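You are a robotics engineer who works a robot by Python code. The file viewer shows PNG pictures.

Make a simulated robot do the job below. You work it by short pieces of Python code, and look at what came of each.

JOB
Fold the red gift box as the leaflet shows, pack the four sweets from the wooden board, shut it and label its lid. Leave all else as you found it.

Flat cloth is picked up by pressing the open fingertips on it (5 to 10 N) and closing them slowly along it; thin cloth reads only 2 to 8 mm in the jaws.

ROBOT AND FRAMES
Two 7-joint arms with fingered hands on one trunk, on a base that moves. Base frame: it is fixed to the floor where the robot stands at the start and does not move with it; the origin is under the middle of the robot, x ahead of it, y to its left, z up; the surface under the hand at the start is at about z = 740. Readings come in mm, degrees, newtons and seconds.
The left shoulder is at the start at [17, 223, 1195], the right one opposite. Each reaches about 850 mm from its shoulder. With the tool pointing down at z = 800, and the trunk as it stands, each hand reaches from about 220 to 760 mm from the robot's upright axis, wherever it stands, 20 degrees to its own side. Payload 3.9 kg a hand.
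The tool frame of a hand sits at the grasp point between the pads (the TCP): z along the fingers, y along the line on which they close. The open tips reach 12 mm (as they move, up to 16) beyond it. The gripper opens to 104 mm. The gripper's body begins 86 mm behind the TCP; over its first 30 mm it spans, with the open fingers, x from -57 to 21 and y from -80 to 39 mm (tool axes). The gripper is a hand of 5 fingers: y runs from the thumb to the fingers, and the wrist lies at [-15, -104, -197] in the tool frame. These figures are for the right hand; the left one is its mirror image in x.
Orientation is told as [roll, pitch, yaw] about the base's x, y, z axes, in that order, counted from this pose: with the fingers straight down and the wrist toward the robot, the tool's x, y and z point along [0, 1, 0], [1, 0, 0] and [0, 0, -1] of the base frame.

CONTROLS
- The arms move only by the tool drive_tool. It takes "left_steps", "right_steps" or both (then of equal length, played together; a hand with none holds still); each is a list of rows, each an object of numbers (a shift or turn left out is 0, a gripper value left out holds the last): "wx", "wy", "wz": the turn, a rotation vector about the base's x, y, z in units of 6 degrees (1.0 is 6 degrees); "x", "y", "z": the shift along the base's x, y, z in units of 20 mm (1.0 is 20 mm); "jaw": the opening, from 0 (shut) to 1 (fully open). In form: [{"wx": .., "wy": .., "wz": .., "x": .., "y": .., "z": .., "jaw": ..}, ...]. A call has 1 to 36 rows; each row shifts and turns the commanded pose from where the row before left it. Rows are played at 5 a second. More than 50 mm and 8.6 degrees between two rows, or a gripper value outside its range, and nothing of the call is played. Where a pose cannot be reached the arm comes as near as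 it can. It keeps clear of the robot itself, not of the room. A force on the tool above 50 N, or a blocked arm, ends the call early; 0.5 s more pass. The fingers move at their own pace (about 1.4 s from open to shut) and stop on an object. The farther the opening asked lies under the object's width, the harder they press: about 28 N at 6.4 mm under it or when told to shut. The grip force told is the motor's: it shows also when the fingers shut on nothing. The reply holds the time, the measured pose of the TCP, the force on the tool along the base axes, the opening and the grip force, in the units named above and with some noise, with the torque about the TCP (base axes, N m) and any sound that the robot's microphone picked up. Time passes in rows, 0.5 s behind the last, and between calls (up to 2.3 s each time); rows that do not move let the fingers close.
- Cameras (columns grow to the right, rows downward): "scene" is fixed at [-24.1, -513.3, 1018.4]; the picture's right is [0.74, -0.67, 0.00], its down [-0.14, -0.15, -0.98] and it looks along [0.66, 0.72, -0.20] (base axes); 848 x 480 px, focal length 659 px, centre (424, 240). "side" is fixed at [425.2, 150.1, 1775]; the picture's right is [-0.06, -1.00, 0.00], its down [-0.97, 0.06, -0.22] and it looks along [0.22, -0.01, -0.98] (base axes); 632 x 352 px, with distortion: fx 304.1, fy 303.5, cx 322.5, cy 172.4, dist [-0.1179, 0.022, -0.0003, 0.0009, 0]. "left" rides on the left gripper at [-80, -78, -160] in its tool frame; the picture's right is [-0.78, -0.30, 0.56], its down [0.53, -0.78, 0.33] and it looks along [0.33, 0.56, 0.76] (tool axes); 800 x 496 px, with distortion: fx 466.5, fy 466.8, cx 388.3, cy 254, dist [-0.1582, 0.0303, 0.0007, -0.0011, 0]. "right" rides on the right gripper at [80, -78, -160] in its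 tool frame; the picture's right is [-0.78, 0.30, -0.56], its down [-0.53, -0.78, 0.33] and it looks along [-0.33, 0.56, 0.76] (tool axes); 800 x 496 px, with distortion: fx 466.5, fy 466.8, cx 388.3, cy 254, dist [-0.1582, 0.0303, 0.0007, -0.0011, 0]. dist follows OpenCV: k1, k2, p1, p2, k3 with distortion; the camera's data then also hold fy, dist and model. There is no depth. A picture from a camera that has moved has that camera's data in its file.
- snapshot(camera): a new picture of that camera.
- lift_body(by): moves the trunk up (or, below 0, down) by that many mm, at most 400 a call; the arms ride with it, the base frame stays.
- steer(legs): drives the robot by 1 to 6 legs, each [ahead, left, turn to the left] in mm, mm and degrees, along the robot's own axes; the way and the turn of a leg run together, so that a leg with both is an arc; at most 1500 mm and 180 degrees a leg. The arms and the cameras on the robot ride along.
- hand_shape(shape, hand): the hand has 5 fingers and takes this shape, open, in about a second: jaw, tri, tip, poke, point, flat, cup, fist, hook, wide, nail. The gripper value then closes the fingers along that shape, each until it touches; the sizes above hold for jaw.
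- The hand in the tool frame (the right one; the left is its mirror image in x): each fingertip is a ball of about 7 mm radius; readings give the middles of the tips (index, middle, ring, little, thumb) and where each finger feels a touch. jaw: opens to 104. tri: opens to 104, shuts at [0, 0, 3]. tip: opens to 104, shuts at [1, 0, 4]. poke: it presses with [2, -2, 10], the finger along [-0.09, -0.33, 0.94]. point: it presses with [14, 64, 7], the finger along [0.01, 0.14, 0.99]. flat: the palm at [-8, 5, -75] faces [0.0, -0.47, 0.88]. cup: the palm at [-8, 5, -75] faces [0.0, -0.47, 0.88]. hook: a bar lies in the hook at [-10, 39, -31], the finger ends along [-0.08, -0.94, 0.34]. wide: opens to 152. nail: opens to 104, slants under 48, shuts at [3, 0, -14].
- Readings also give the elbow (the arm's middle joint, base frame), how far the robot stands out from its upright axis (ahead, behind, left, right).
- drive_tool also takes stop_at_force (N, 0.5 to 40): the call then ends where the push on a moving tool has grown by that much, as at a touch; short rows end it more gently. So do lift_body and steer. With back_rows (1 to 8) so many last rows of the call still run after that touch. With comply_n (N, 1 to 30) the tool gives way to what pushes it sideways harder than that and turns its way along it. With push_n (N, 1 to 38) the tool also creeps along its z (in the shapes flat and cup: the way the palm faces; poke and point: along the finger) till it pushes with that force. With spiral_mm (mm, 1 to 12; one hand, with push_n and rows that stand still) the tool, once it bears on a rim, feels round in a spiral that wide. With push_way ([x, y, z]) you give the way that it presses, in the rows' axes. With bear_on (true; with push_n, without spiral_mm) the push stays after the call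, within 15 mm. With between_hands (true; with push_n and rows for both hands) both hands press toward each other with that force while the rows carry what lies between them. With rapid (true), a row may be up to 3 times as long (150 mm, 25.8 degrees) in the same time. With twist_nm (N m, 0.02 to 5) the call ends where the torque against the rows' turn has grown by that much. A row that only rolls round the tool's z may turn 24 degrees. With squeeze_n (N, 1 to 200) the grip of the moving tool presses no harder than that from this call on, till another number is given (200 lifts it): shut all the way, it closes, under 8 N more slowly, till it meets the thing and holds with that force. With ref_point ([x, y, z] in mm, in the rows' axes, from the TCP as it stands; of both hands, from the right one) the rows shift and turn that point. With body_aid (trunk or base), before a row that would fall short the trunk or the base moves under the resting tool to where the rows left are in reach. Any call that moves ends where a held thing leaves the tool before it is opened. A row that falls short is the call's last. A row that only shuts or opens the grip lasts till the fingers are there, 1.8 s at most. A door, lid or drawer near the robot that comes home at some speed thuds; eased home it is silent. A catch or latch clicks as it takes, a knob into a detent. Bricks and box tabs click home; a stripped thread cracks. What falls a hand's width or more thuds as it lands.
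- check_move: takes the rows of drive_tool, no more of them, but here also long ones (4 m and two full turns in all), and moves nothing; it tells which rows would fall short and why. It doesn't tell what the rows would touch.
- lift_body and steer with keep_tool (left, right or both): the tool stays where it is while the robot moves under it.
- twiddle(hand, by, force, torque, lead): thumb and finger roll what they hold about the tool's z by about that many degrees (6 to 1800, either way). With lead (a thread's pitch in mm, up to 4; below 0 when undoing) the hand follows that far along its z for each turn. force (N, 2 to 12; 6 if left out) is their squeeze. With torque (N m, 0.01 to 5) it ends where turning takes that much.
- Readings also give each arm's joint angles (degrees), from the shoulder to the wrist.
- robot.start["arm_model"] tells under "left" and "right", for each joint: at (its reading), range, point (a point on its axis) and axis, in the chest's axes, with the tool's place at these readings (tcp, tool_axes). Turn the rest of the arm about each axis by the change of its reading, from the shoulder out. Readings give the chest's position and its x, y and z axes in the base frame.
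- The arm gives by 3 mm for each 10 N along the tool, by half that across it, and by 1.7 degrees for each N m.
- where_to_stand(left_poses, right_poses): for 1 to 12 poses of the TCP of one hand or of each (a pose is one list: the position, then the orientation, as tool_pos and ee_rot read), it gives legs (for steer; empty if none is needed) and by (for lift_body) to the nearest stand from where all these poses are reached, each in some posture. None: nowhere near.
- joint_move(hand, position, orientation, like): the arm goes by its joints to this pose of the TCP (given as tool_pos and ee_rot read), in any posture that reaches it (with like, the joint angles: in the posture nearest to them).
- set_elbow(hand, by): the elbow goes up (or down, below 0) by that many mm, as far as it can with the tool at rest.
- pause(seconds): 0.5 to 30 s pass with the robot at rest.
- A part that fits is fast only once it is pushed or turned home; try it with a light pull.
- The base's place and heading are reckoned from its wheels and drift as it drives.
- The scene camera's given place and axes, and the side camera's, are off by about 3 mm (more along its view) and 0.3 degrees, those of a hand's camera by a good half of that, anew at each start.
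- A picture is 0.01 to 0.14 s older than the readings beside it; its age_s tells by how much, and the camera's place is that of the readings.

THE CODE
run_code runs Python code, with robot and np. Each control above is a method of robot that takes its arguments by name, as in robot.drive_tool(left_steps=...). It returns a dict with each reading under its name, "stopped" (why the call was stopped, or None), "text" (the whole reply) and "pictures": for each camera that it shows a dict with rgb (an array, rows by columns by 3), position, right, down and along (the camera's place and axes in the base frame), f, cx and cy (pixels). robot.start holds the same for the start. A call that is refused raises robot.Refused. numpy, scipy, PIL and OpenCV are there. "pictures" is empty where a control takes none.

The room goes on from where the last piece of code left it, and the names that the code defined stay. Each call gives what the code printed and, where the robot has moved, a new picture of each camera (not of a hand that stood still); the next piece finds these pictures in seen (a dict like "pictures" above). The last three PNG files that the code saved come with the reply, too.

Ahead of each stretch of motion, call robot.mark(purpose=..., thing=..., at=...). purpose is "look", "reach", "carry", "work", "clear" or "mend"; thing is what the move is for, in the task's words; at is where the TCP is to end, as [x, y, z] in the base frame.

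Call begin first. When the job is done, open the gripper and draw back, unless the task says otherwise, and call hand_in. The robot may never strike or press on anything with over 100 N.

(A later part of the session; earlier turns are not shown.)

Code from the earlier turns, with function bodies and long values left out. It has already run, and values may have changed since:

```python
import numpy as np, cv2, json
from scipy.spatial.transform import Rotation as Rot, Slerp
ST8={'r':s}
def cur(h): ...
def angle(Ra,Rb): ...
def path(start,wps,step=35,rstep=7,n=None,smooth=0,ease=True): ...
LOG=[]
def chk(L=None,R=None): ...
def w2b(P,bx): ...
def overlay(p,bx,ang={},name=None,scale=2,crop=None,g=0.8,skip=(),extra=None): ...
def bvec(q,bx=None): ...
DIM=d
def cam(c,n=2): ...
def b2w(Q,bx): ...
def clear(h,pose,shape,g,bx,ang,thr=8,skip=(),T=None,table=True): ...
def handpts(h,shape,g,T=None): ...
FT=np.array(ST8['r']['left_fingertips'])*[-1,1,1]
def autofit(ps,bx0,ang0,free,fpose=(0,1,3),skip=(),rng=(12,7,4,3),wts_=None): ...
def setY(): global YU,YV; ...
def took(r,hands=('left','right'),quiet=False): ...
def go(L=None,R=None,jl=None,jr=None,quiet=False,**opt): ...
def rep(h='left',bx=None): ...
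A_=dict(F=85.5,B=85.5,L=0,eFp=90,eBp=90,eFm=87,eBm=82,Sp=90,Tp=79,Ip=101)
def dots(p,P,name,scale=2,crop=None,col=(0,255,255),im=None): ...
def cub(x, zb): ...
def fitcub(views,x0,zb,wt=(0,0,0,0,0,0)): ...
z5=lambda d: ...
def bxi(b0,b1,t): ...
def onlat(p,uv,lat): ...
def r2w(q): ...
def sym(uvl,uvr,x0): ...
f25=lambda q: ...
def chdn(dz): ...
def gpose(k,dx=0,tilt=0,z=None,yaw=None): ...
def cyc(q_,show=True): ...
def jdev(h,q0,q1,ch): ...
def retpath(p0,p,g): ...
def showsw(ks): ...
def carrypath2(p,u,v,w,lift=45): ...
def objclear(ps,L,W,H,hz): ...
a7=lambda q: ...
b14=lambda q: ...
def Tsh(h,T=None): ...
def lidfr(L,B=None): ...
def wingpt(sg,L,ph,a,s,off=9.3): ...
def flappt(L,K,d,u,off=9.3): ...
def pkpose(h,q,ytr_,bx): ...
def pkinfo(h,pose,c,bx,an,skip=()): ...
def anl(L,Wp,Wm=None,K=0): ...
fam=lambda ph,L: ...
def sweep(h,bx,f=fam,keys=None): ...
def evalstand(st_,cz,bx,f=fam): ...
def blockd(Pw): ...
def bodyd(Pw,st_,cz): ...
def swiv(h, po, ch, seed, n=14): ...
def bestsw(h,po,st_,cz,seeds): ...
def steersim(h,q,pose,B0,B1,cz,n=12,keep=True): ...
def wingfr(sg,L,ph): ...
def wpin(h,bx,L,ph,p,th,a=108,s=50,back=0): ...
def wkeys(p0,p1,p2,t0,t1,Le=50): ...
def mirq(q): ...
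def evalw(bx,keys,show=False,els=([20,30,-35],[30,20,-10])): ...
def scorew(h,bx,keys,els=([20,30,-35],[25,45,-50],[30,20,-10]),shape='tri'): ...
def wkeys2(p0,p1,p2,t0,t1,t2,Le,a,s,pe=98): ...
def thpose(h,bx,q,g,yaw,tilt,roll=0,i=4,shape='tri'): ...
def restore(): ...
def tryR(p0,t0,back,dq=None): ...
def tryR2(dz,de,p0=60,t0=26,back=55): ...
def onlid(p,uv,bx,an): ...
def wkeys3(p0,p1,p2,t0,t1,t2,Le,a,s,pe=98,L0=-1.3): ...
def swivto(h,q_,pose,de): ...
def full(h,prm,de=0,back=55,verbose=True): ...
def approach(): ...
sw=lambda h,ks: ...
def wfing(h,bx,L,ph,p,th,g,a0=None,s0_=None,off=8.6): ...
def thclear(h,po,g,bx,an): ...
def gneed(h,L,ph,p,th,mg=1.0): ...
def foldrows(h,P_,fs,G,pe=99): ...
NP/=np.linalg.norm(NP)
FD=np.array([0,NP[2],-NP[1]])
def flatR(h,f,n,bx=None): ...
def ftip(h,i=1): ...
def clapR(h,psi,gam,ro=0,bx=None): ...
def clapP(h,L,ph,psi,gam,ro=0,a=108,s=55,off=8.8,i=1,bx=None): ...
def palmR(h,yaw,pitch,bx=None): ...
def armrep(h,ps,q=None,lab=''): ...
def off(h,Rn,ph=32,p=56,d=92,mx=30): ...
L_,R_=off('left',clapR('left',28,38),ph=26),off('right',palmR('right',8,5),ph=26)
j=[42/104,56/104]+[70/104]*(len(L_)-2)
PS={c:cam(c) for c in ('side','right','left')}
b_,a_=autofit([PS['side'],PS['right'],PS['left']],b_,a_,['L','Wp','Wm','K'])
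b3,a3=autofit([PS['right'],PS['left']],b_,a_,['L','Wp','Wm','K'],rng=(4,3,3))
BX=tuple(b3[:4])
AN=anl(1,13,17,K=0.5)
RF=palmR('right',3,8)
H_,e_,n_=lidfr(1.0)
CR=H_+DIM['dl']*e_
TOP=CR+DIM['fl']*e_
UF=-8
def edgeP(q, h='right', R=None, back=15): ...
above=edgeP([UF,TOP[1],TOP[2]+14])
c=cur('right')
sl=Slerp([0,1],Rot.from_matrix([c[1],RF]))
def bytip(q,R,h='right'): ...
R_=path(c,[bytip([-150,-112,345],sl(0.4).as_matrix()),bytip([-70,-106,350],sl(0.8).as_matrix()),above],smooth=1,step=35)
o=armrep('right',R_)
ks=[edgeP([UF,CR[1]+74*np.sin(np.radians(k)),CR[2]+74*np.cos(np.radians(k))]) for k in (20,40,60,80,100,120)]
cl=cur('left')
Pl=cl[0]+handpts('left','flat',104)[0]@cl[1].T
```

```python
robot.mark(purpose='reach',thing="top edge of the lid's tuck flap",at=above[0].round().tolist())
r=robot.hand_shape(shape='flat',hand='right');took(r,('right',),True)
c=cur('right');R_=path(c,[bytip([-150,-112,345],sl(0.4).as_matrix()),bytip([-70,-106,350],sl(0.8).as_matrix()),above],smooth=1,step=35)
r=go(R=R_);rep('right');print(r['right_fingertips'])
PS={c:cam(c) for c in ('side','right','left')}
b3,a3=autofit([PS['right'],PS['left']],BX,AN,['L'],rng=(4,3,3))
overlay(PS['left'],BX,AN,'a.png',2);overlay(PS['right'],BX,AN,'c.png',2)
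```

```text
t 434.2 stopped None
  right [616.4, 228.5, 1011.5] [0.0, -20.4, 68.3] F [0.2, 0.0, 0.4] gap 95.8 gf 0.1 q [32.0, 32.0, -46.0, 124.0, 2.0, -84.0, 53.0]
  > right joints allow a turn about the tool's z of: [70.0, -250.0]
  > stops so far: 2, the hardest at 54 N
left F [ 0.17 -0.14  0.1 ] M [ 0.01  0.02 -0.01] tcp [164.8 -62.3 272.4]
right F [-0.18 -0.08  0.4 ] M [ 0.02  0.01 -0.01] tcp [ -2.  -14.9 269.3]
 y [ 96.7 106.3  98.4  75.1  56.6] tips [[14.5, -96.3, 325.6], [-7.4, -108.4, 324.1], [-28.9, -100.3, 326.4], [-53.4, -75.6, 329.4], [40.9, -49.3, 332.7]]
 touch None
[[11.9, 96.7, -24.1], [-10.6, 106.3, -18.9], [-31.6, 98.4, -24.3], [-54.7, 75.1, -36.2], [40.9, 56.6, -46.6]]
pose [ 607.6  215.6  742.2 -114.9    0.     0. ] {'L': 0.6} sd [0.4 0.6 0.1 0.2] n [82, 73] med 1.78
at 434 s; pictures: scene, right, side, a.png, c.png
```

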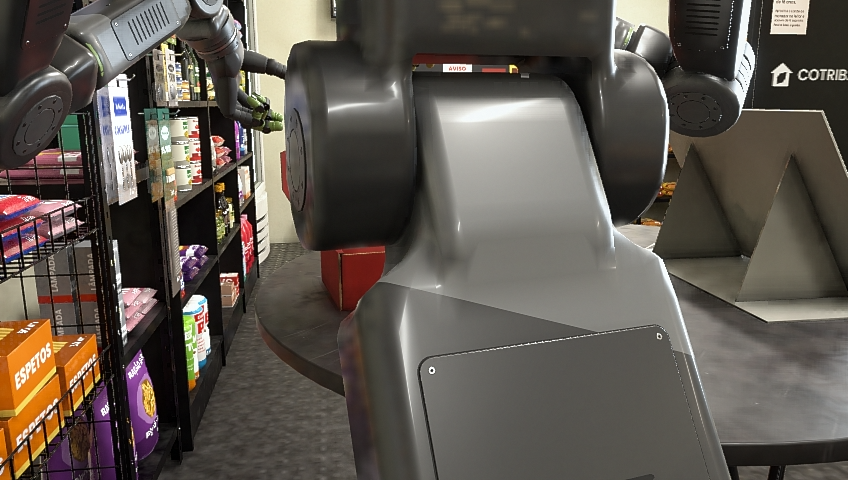

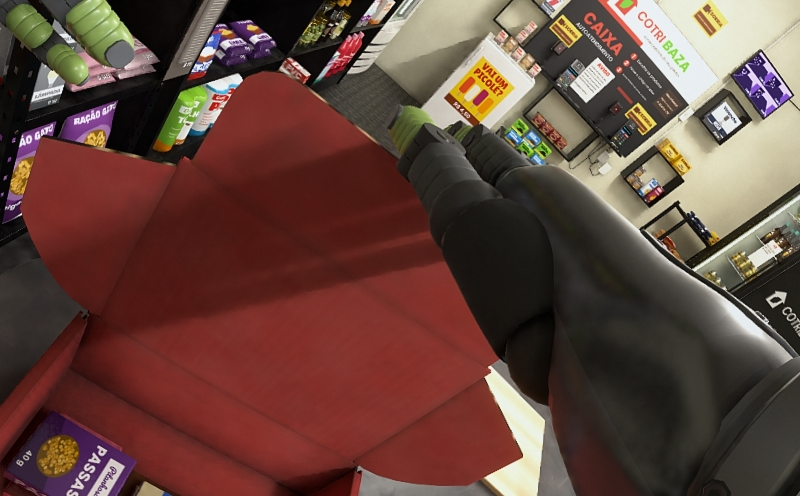

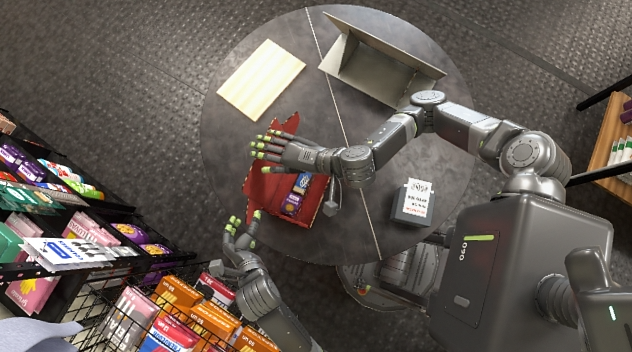

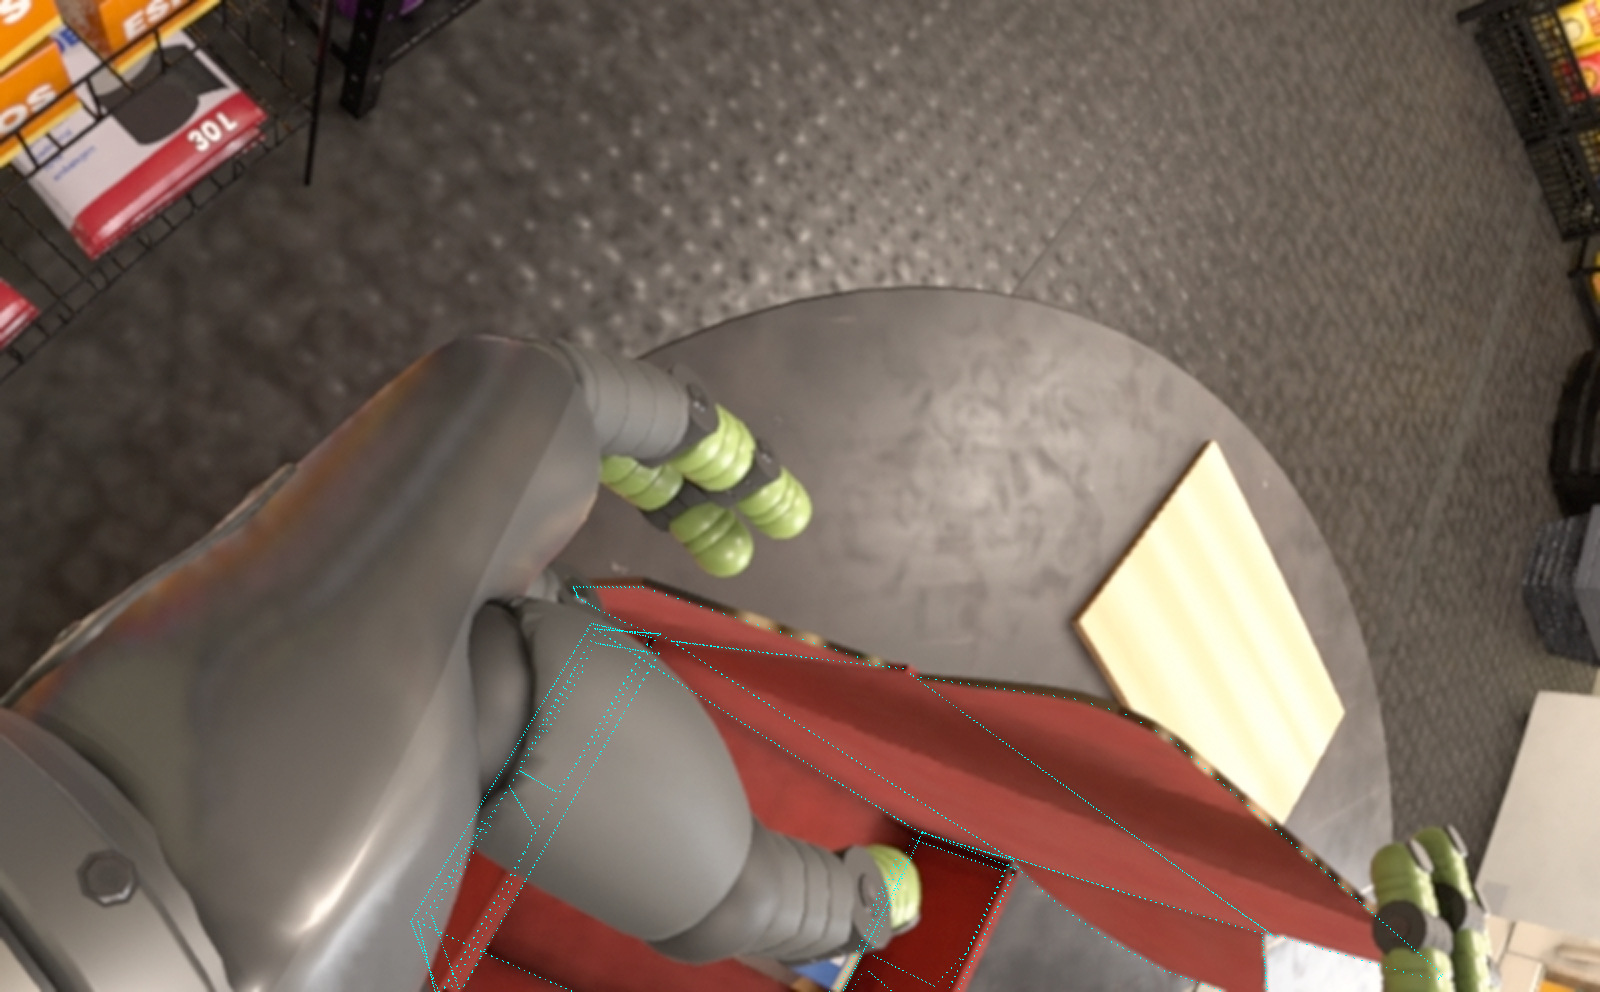

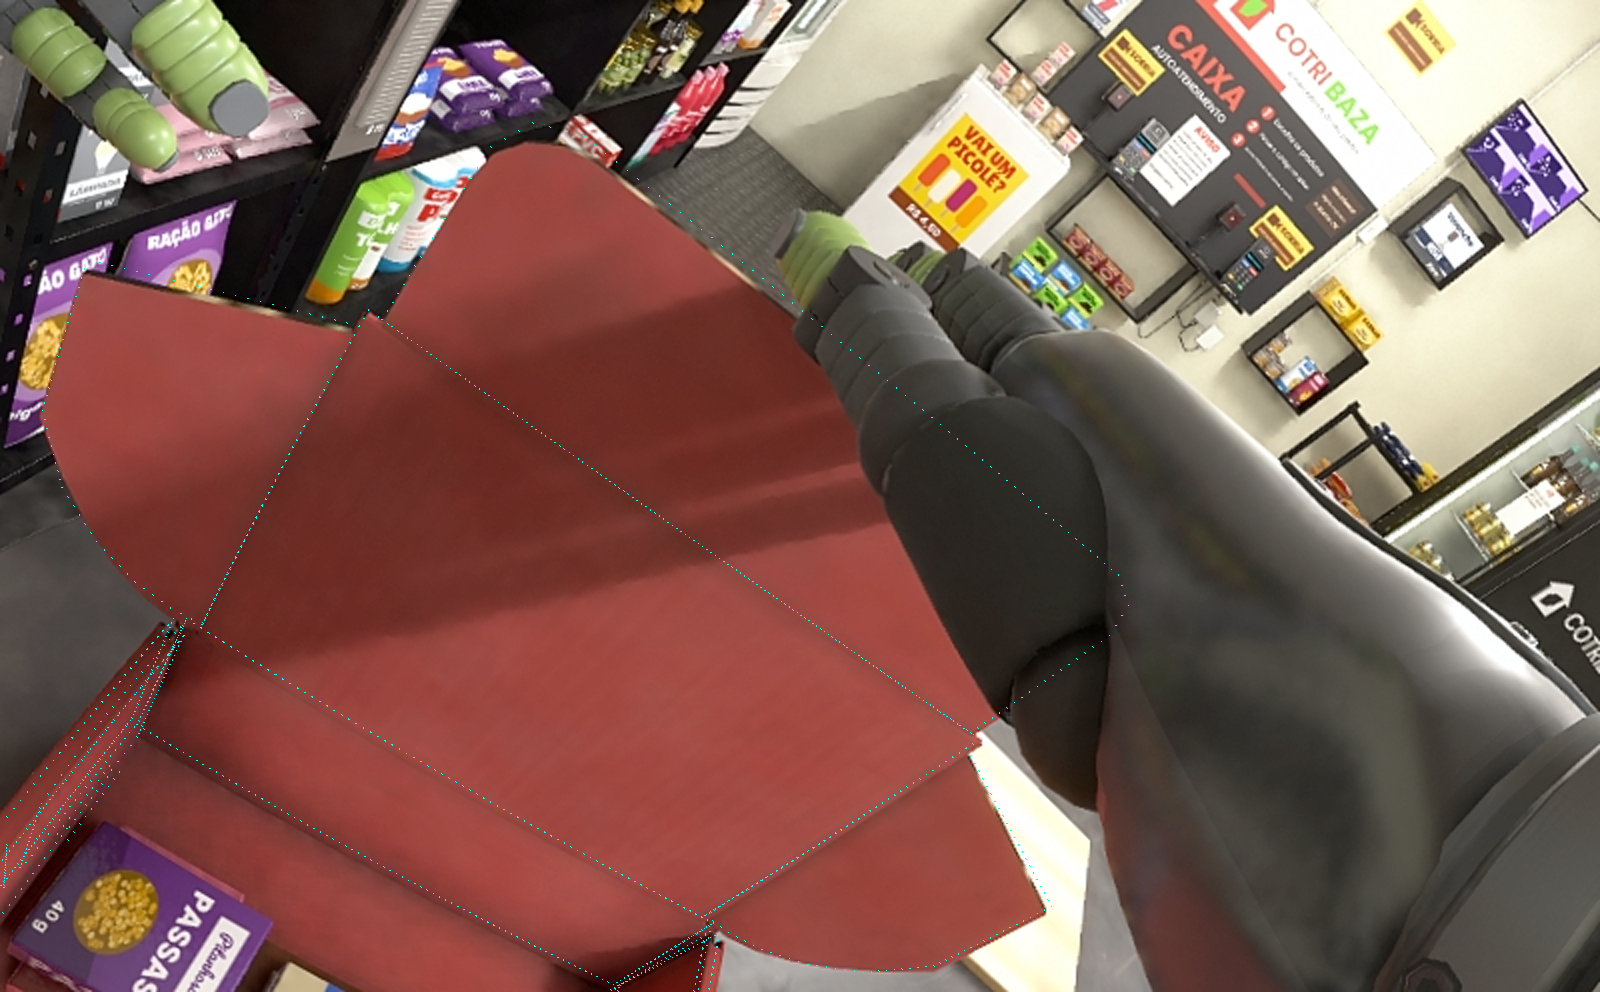

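```python
t1=edgeP([UF,TOP[1]-0.5,TOP[2]+4],back=19);t2=edgeP([UF,TOP[1]-0.5,TOP[2]-10],back=19)
robot.mark(purpose='reach',thing="top edge of the lid's tuck flap",at=edgeP([UF,TOP[1],TOP[2]-3],back=19)[0].round().tolist())
r=go(R=path(cur('right'),[t1,t2],step=4,ease=False),stop_at_force=4);rep('right')
P,R=cur('right');print([None if t is None else w2b(P+R@np.array(t),BX).round(1).tolist() for t in (r.get('right_touch') or [])])
```

```text
t 436.2 stopped None
  right [617.1, 234.0, 990.5] [0.1, -20.4, 67.8] F [-0.1, -0.1, 1.8] gap 95.8 gf 0.0 q [30.0, 32.0, -46.0, 121.0, -0.0, -81.0, 54.0]
  > right_touch: [[12.1, 90.2, -24.3], -, -, -, -]
  > right joints allow a turn about the tool's z of: [70.0, -250.0]
  > stops so far: 2, the hardest at 54 N
left F [ 0.45 -0.01 -0.5 ] M [ 0.02 -0.01  0.01] tcp [164.8 -62.2 272.6]
right F [0.05 0.13 1.8 ] M [-0.12  0.01  0.  ] tcp [ -0.3 -20.2 248.3]
 y [ 97.3 106.3  98.4  75.1  56.6] tips [[16.0, -102.0, 305.6], [-6.5, -113.6, 303.1], [-28.0, -105.3, 305.3], [-52.3, -80.5, 308.3], [42.2, -54.9, 311.8]]
 touch [[12.1, 90.2, -24.3], None, None, None, None]
[[15.3, -95.6, 302.5], None, None, None, None]
at 436 s; pictures: scene, right, side
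```

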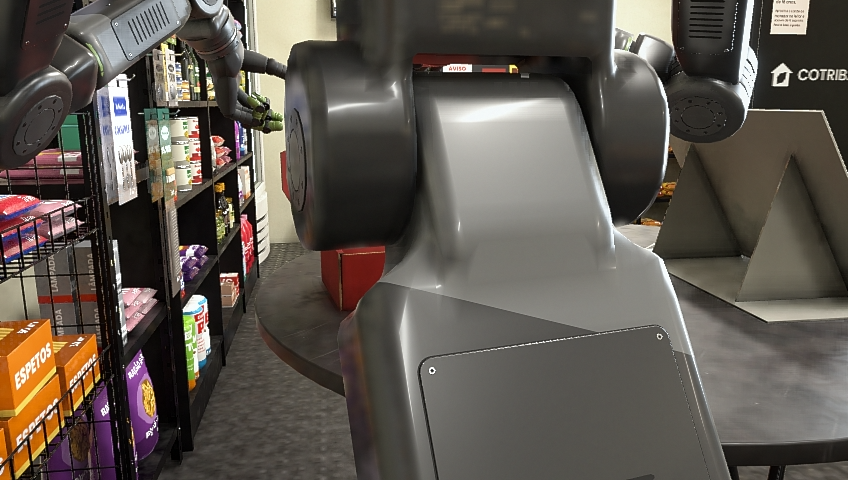

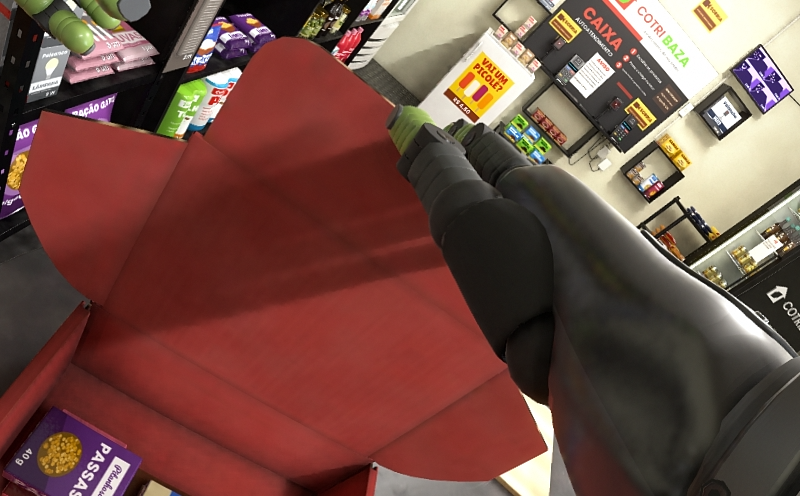

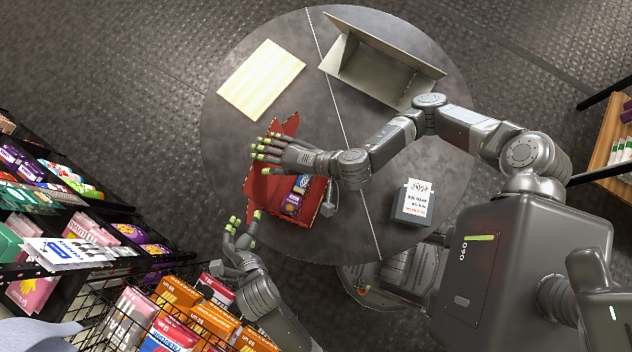

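```python
PS={c:cam(c) for c in ('side','right','left')}
DIM['fl']=70.5
b4,a4=autofit([PS['right'],PS['left']],BX,AN,['L','K'],fpose=(),rng=(7,4,3))
overlay(PS['right'],BX,a4,'c.png',2)
P,R=cur('right');T=P+np.array(ST8['r']['right_fingertips'])@R.T
im=overlay(PS['left'],BX,a4,None,6,crop=(600,376,800,496));dots(PS['left'],T,'a.png',6,crop=(600,376,800,496),im=im,col=(255,0,255))
print(w2b(PS['left']['position'],BX))
```

```text
pose [ 608.3  215.9  742.2 -114.9    0.     0. ] {'L': 1.0, 'K': -0.2} sd [0.2 1. ] n [72, 57] med 1.69
[259.21685983 -33.25667931 437.95901871]
at 436 s; pictures: c.png, a.png
```

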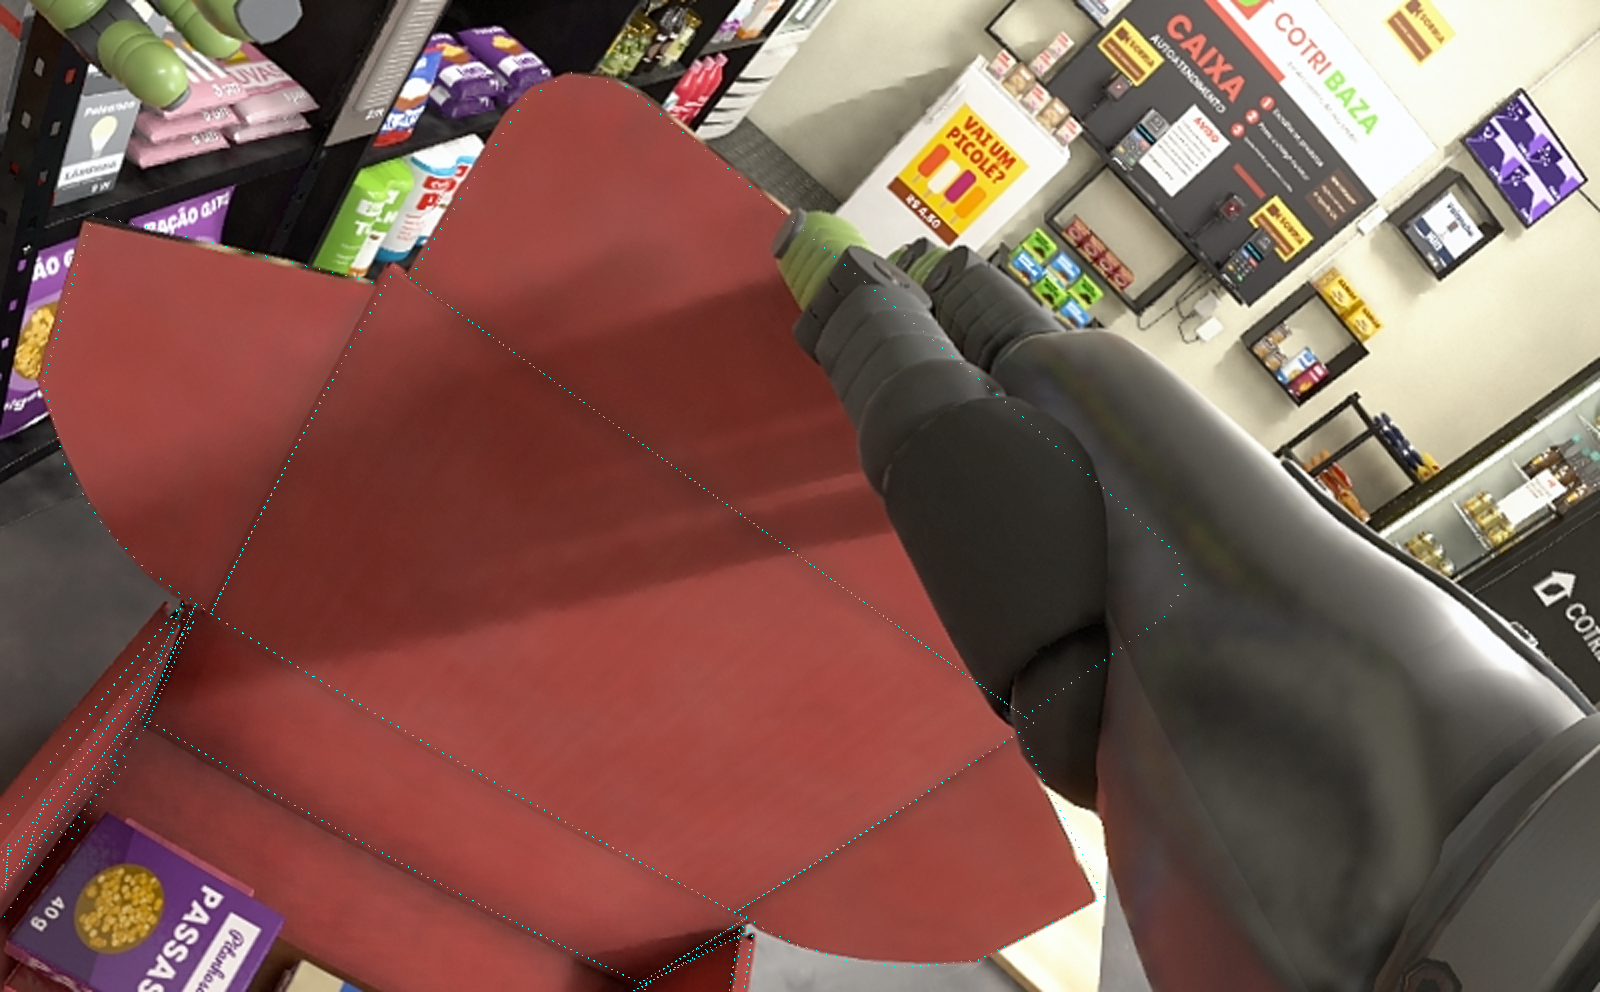

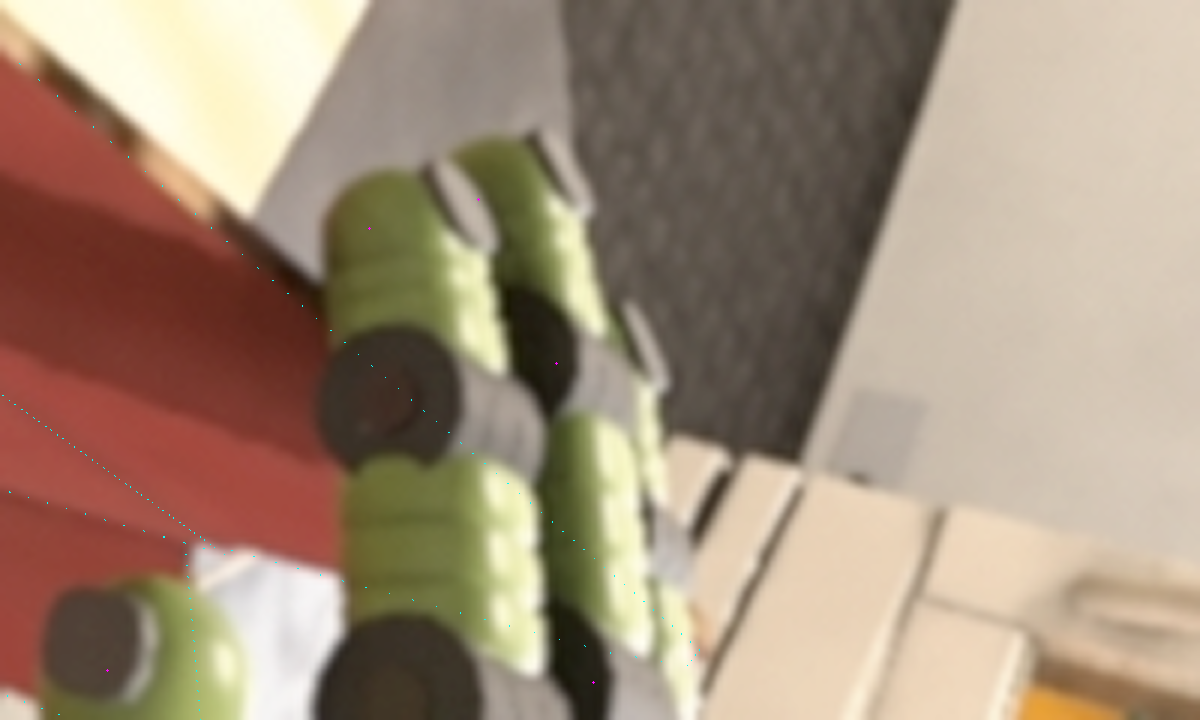

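```python
FP0,_=cur('right')
def fpose(dv,dw,R=None): return (FP0+bvec([0,dv,-dw]),RF if R is None else R)
pts=[(2,2),(6,4.5),(13,7),(22,9.5),(32,13),(42,17.5),(50,23)]
robot.mark(purpose='work',thing="fold the lid's tuck flap forward",at=fpose(*pts[-1])[0].round().tolist())
r=go(R=[fpose(*p) for p in pts],stop_at_force=28);rep('right')
P,R=cur('right');print([None if t is None else w2b(P+R@np.array(t),BX).round(1).tolist() for t in (r.get('right_touch') or [])])
PS={c:cam(c) for c in ('side','right','left')}
b4,a4=autofit([PS['right'],PS['left']],BX,dict(AN,K=40,L=3),['L','K'],fpose=())
overlay(PS['right'],b4,a4,'c.png',2);overlay(PS['left'],b4,a4,'a.png',2)
```

```text
t 439.0 stopped None
  right [596.7, 187.4, 975.5] [-0.4, -22.3, 68.4] F [-0.6, -1.6, 14.2] gap 95.8 gf 0.1 q [24.0, 34.0, -50.0, 129.0, -9.0, -82.0, 58.0]
  > right_touch: [[12.4, 89.6, -33.4], [-10.2, 87.7, -33.8], [-32.0, 87.5, -33.8], -, -]
  > right joints allow a turn about the tool's z of: [70.0, -290.0]
  > stops so far: 2, the hardest at 54 N
left F [0.43 0.97 0.9 ] M [-0.02  0.02 -0.01] tcp [165.2 -60.5 273.9]
right F [-0.13  1.7  14.2 ] M [-1.11  0.15 -0.06] tcp [ -1.5  30.7 233.3]
 y [ 98.2 108.  100.2  75.1  56.6] tips [[16.8, -47.6, 298.9], [-6.7, -61.4, 294.5], [-29.5, -53.5, 296.4], [-52.6, -28.0, 295.6], [41.7, -1.6, 297.6]]
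 touch [[12.4, 89.6, -33.4], [-10.2, 87.7, -33.8], [-32.0, 87.5, -33.8], None, None]
[[15.2, -38.7, 298.1], [-7.5, -38.0, 297.9], [-29.2, -39.1, 298.0], None, None]
pose [ 608.3  215.9  742.2 -114.9    0.     0. ] {'L': 11.9, 'K': 9.8} sd [0.1 0.5] n [100, 150] med 1.43
at 439 s; pictures: scene, right, side, c.png, a.png
```

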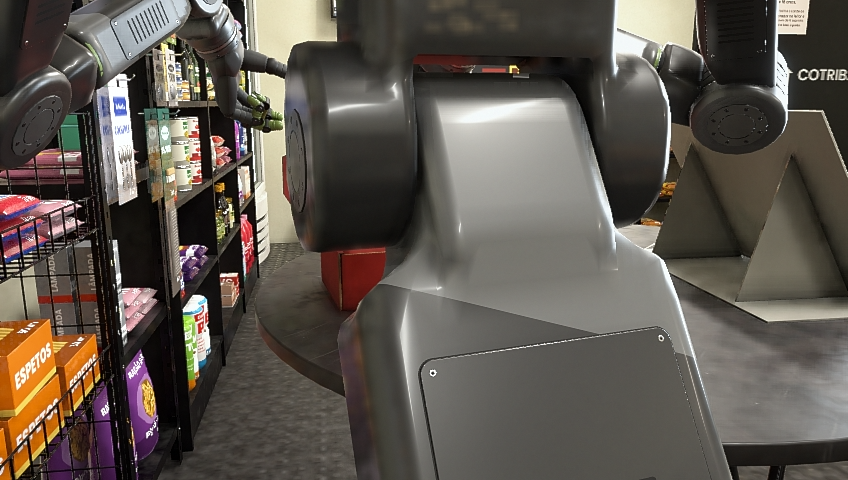

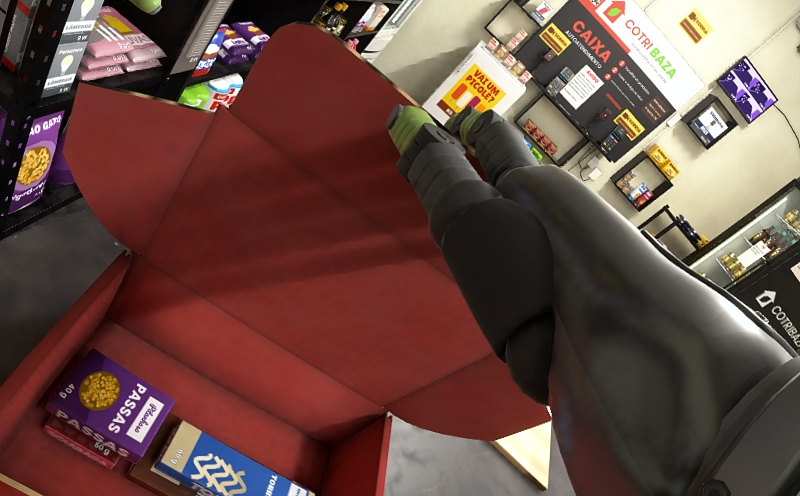

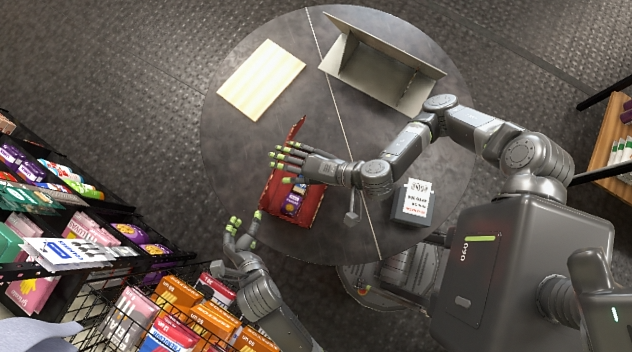

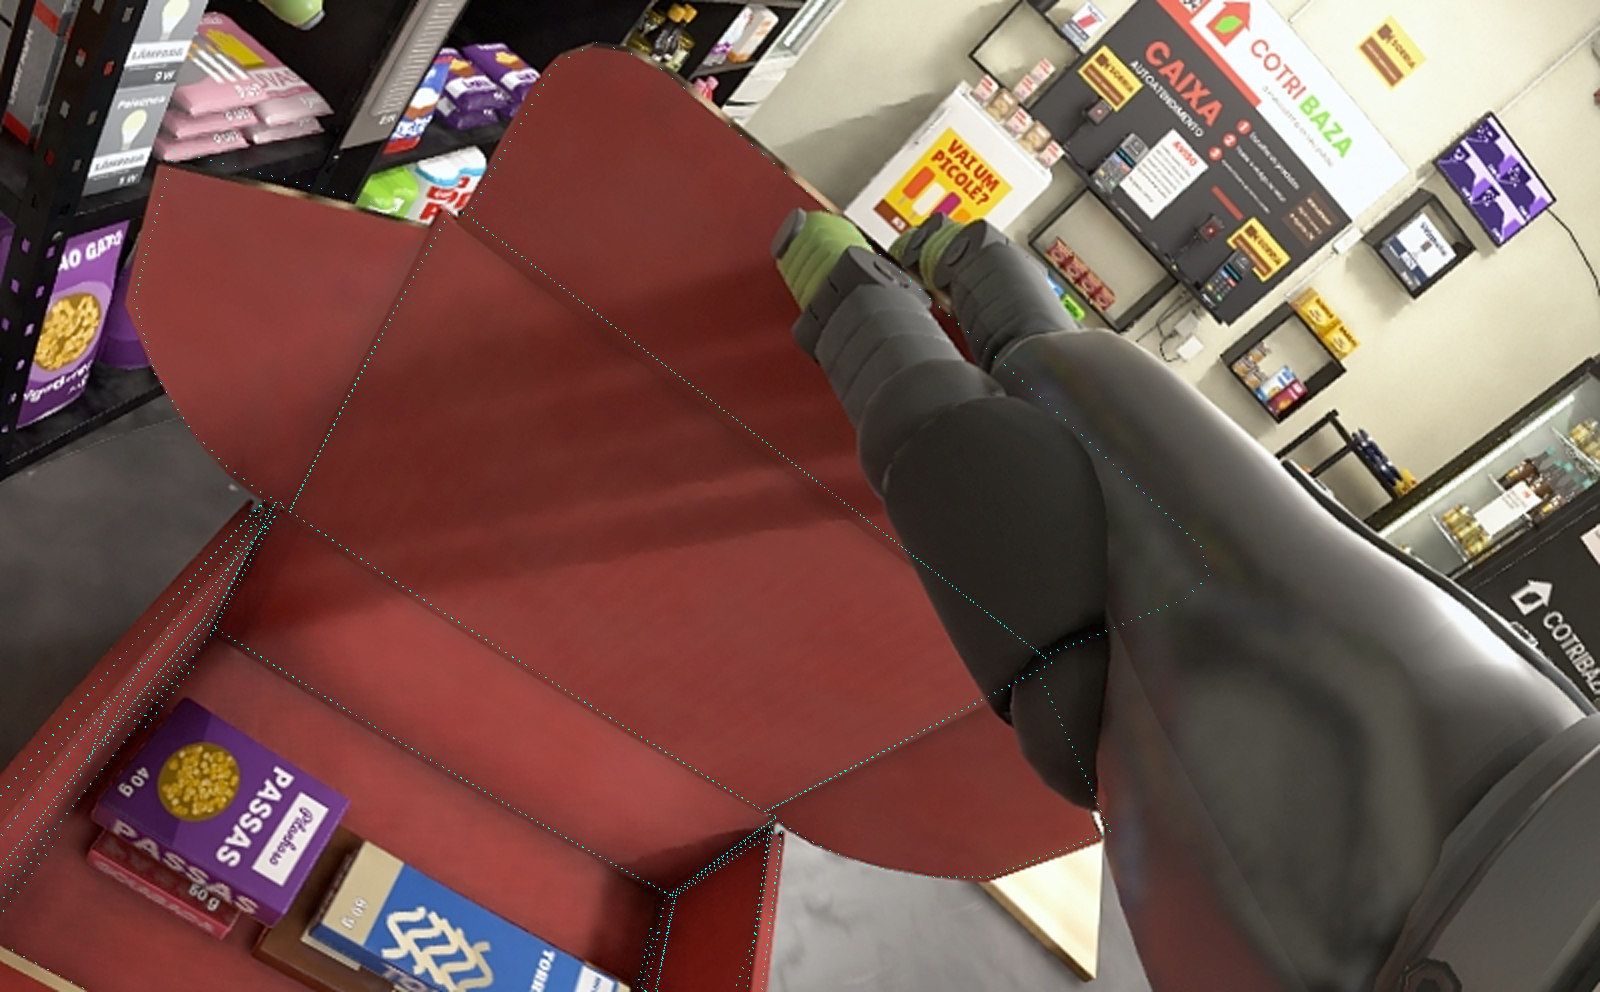

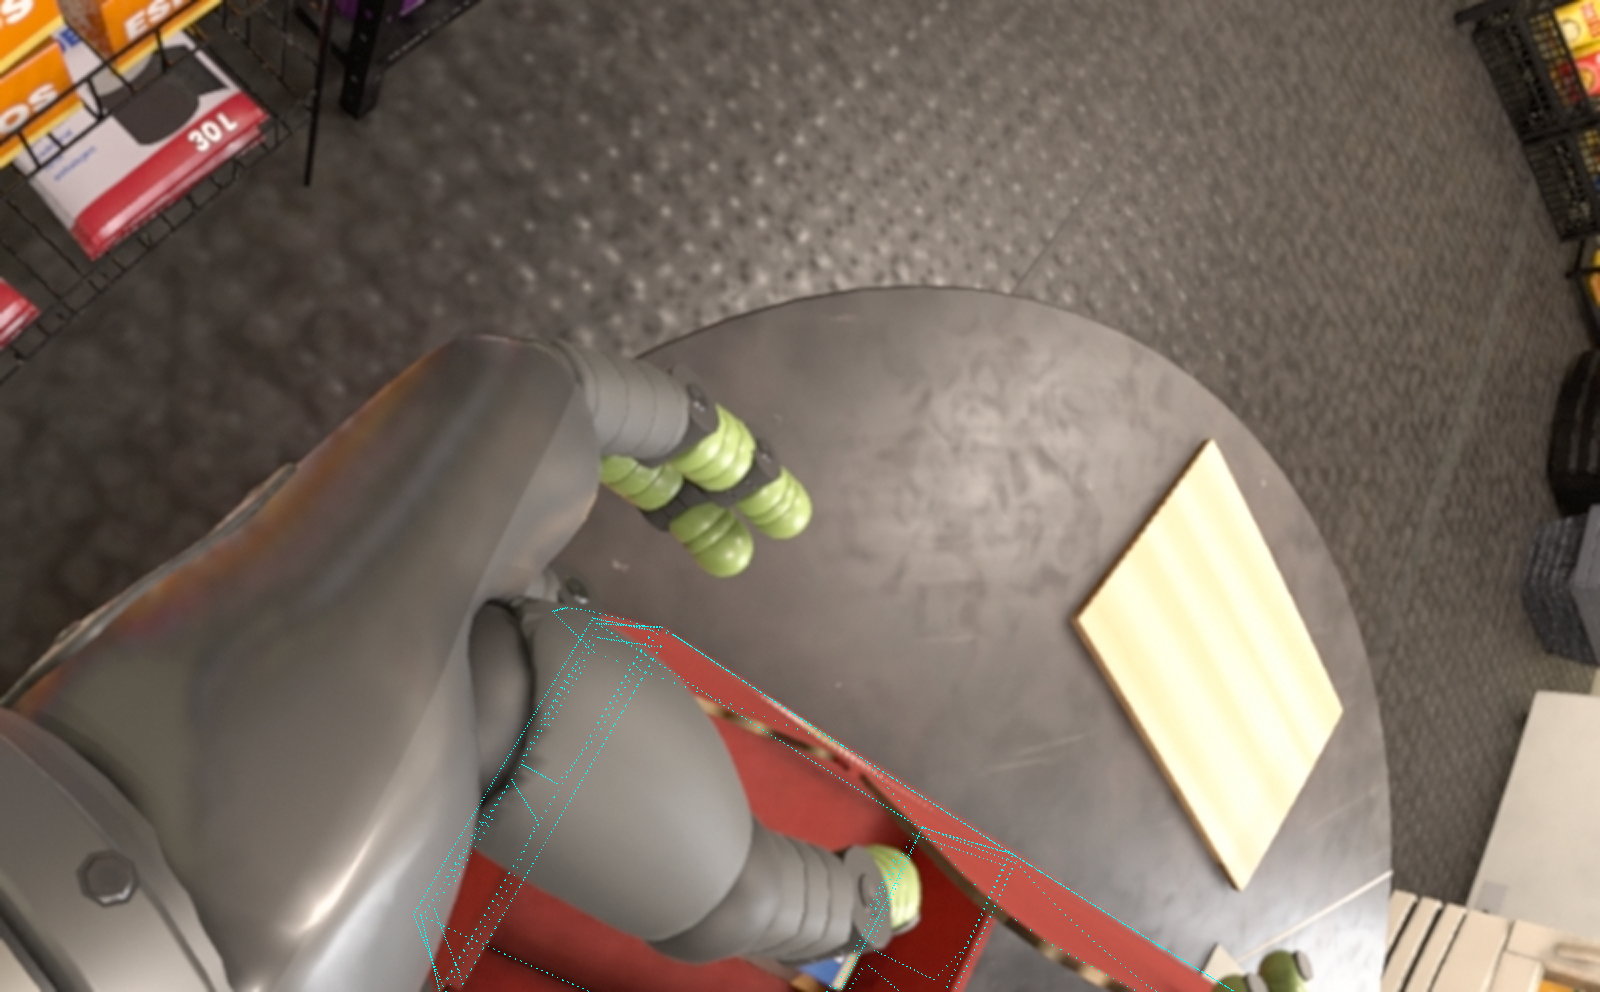

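```python
pts=[(51,28),(53,34),(57,40),(63,47),(68,55),(71,62),(72,66)]
robot.mark(purpose='work',thing="fold the lid's tuck flap forward",at=fpose(*pts[-1])[0].round().tolist())
r=go(R=[fpose(*p) for p in pts]);rep('right')
P,R=cur('right');print([None if t is None else w2b(P+R@np.array(t),BX).round(1).tolist() for t in (r.get('right_touch') or [])])
PS={c:cam(c) for c in ('side','right','left')}
b4,a4=autofit([PS['right'],PS['left']],BX,dict(AN,K=78,L=3),['L','K'],fpose=())
overlay(PS['right'],b4,a4,'c.png',2);overlay(PS['left'],b4,a4,'a.png',2)
```

```text
t 441.1 stopped None
  right [586.2, 167.9, 927.9] [-0.4, -21.1, 68.5] F [-0.3, -1.3, 6.5] gap 95.8 gf 0.0 q [18.0, 36.0, -53.0, 127.0, -15.0, -78.0, 62.0]
  > right_touch: [[11.5, 93.0, -20.0], -, [-31.9, 93.9, -19.3], [-54.3, 74.3, -34.1], [40.8, 61.7, -41.8]]
  > right joints allow a turn about the tool's z of: [80.0, -300.0]
  > stops so far: 2, the hardest at 54 N
left F [0.41 0.3  0.  ] M [ 0.05 -0.03 -0.02] tcp [165.  -61.2 273.4]
right F [-0.28  1.31  6.5 ] M [-0.45  0.08  0.  ] tcp [ -0.2  52.8 185.7]
 y [ 96.4 107.5  95.5  76.6  56.7] tips [[16.1, -27.3, 243.7], [-3.9, -40.5, 243.5], [-27.3, -29.9, 241.2], [-51.4, -8.4, 248.1], [43.7, 19.2, 249.3]]
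 touch [[11.5, 93.0, -20.0], None, [-31.9, 93.9, -19.3], [-54.3, 74.3, -34.1], [40.8, 61.7, -41.8]]
[[16.2, -25.9, 237.8], None, [-27.1, -29.5, 237.7], [-50.7, -7.2, 244.6], [43.4, 12.7, 246.6]]
pose [ 608.3  215.9  742.2 -114.9    0.     0. ] {'L': 12.4, 'K': 64.1} sd [0.1 0.4] n [136, 149] med 1.78
at 441 s; pictures: scene, right, side, c.png, a.png
```

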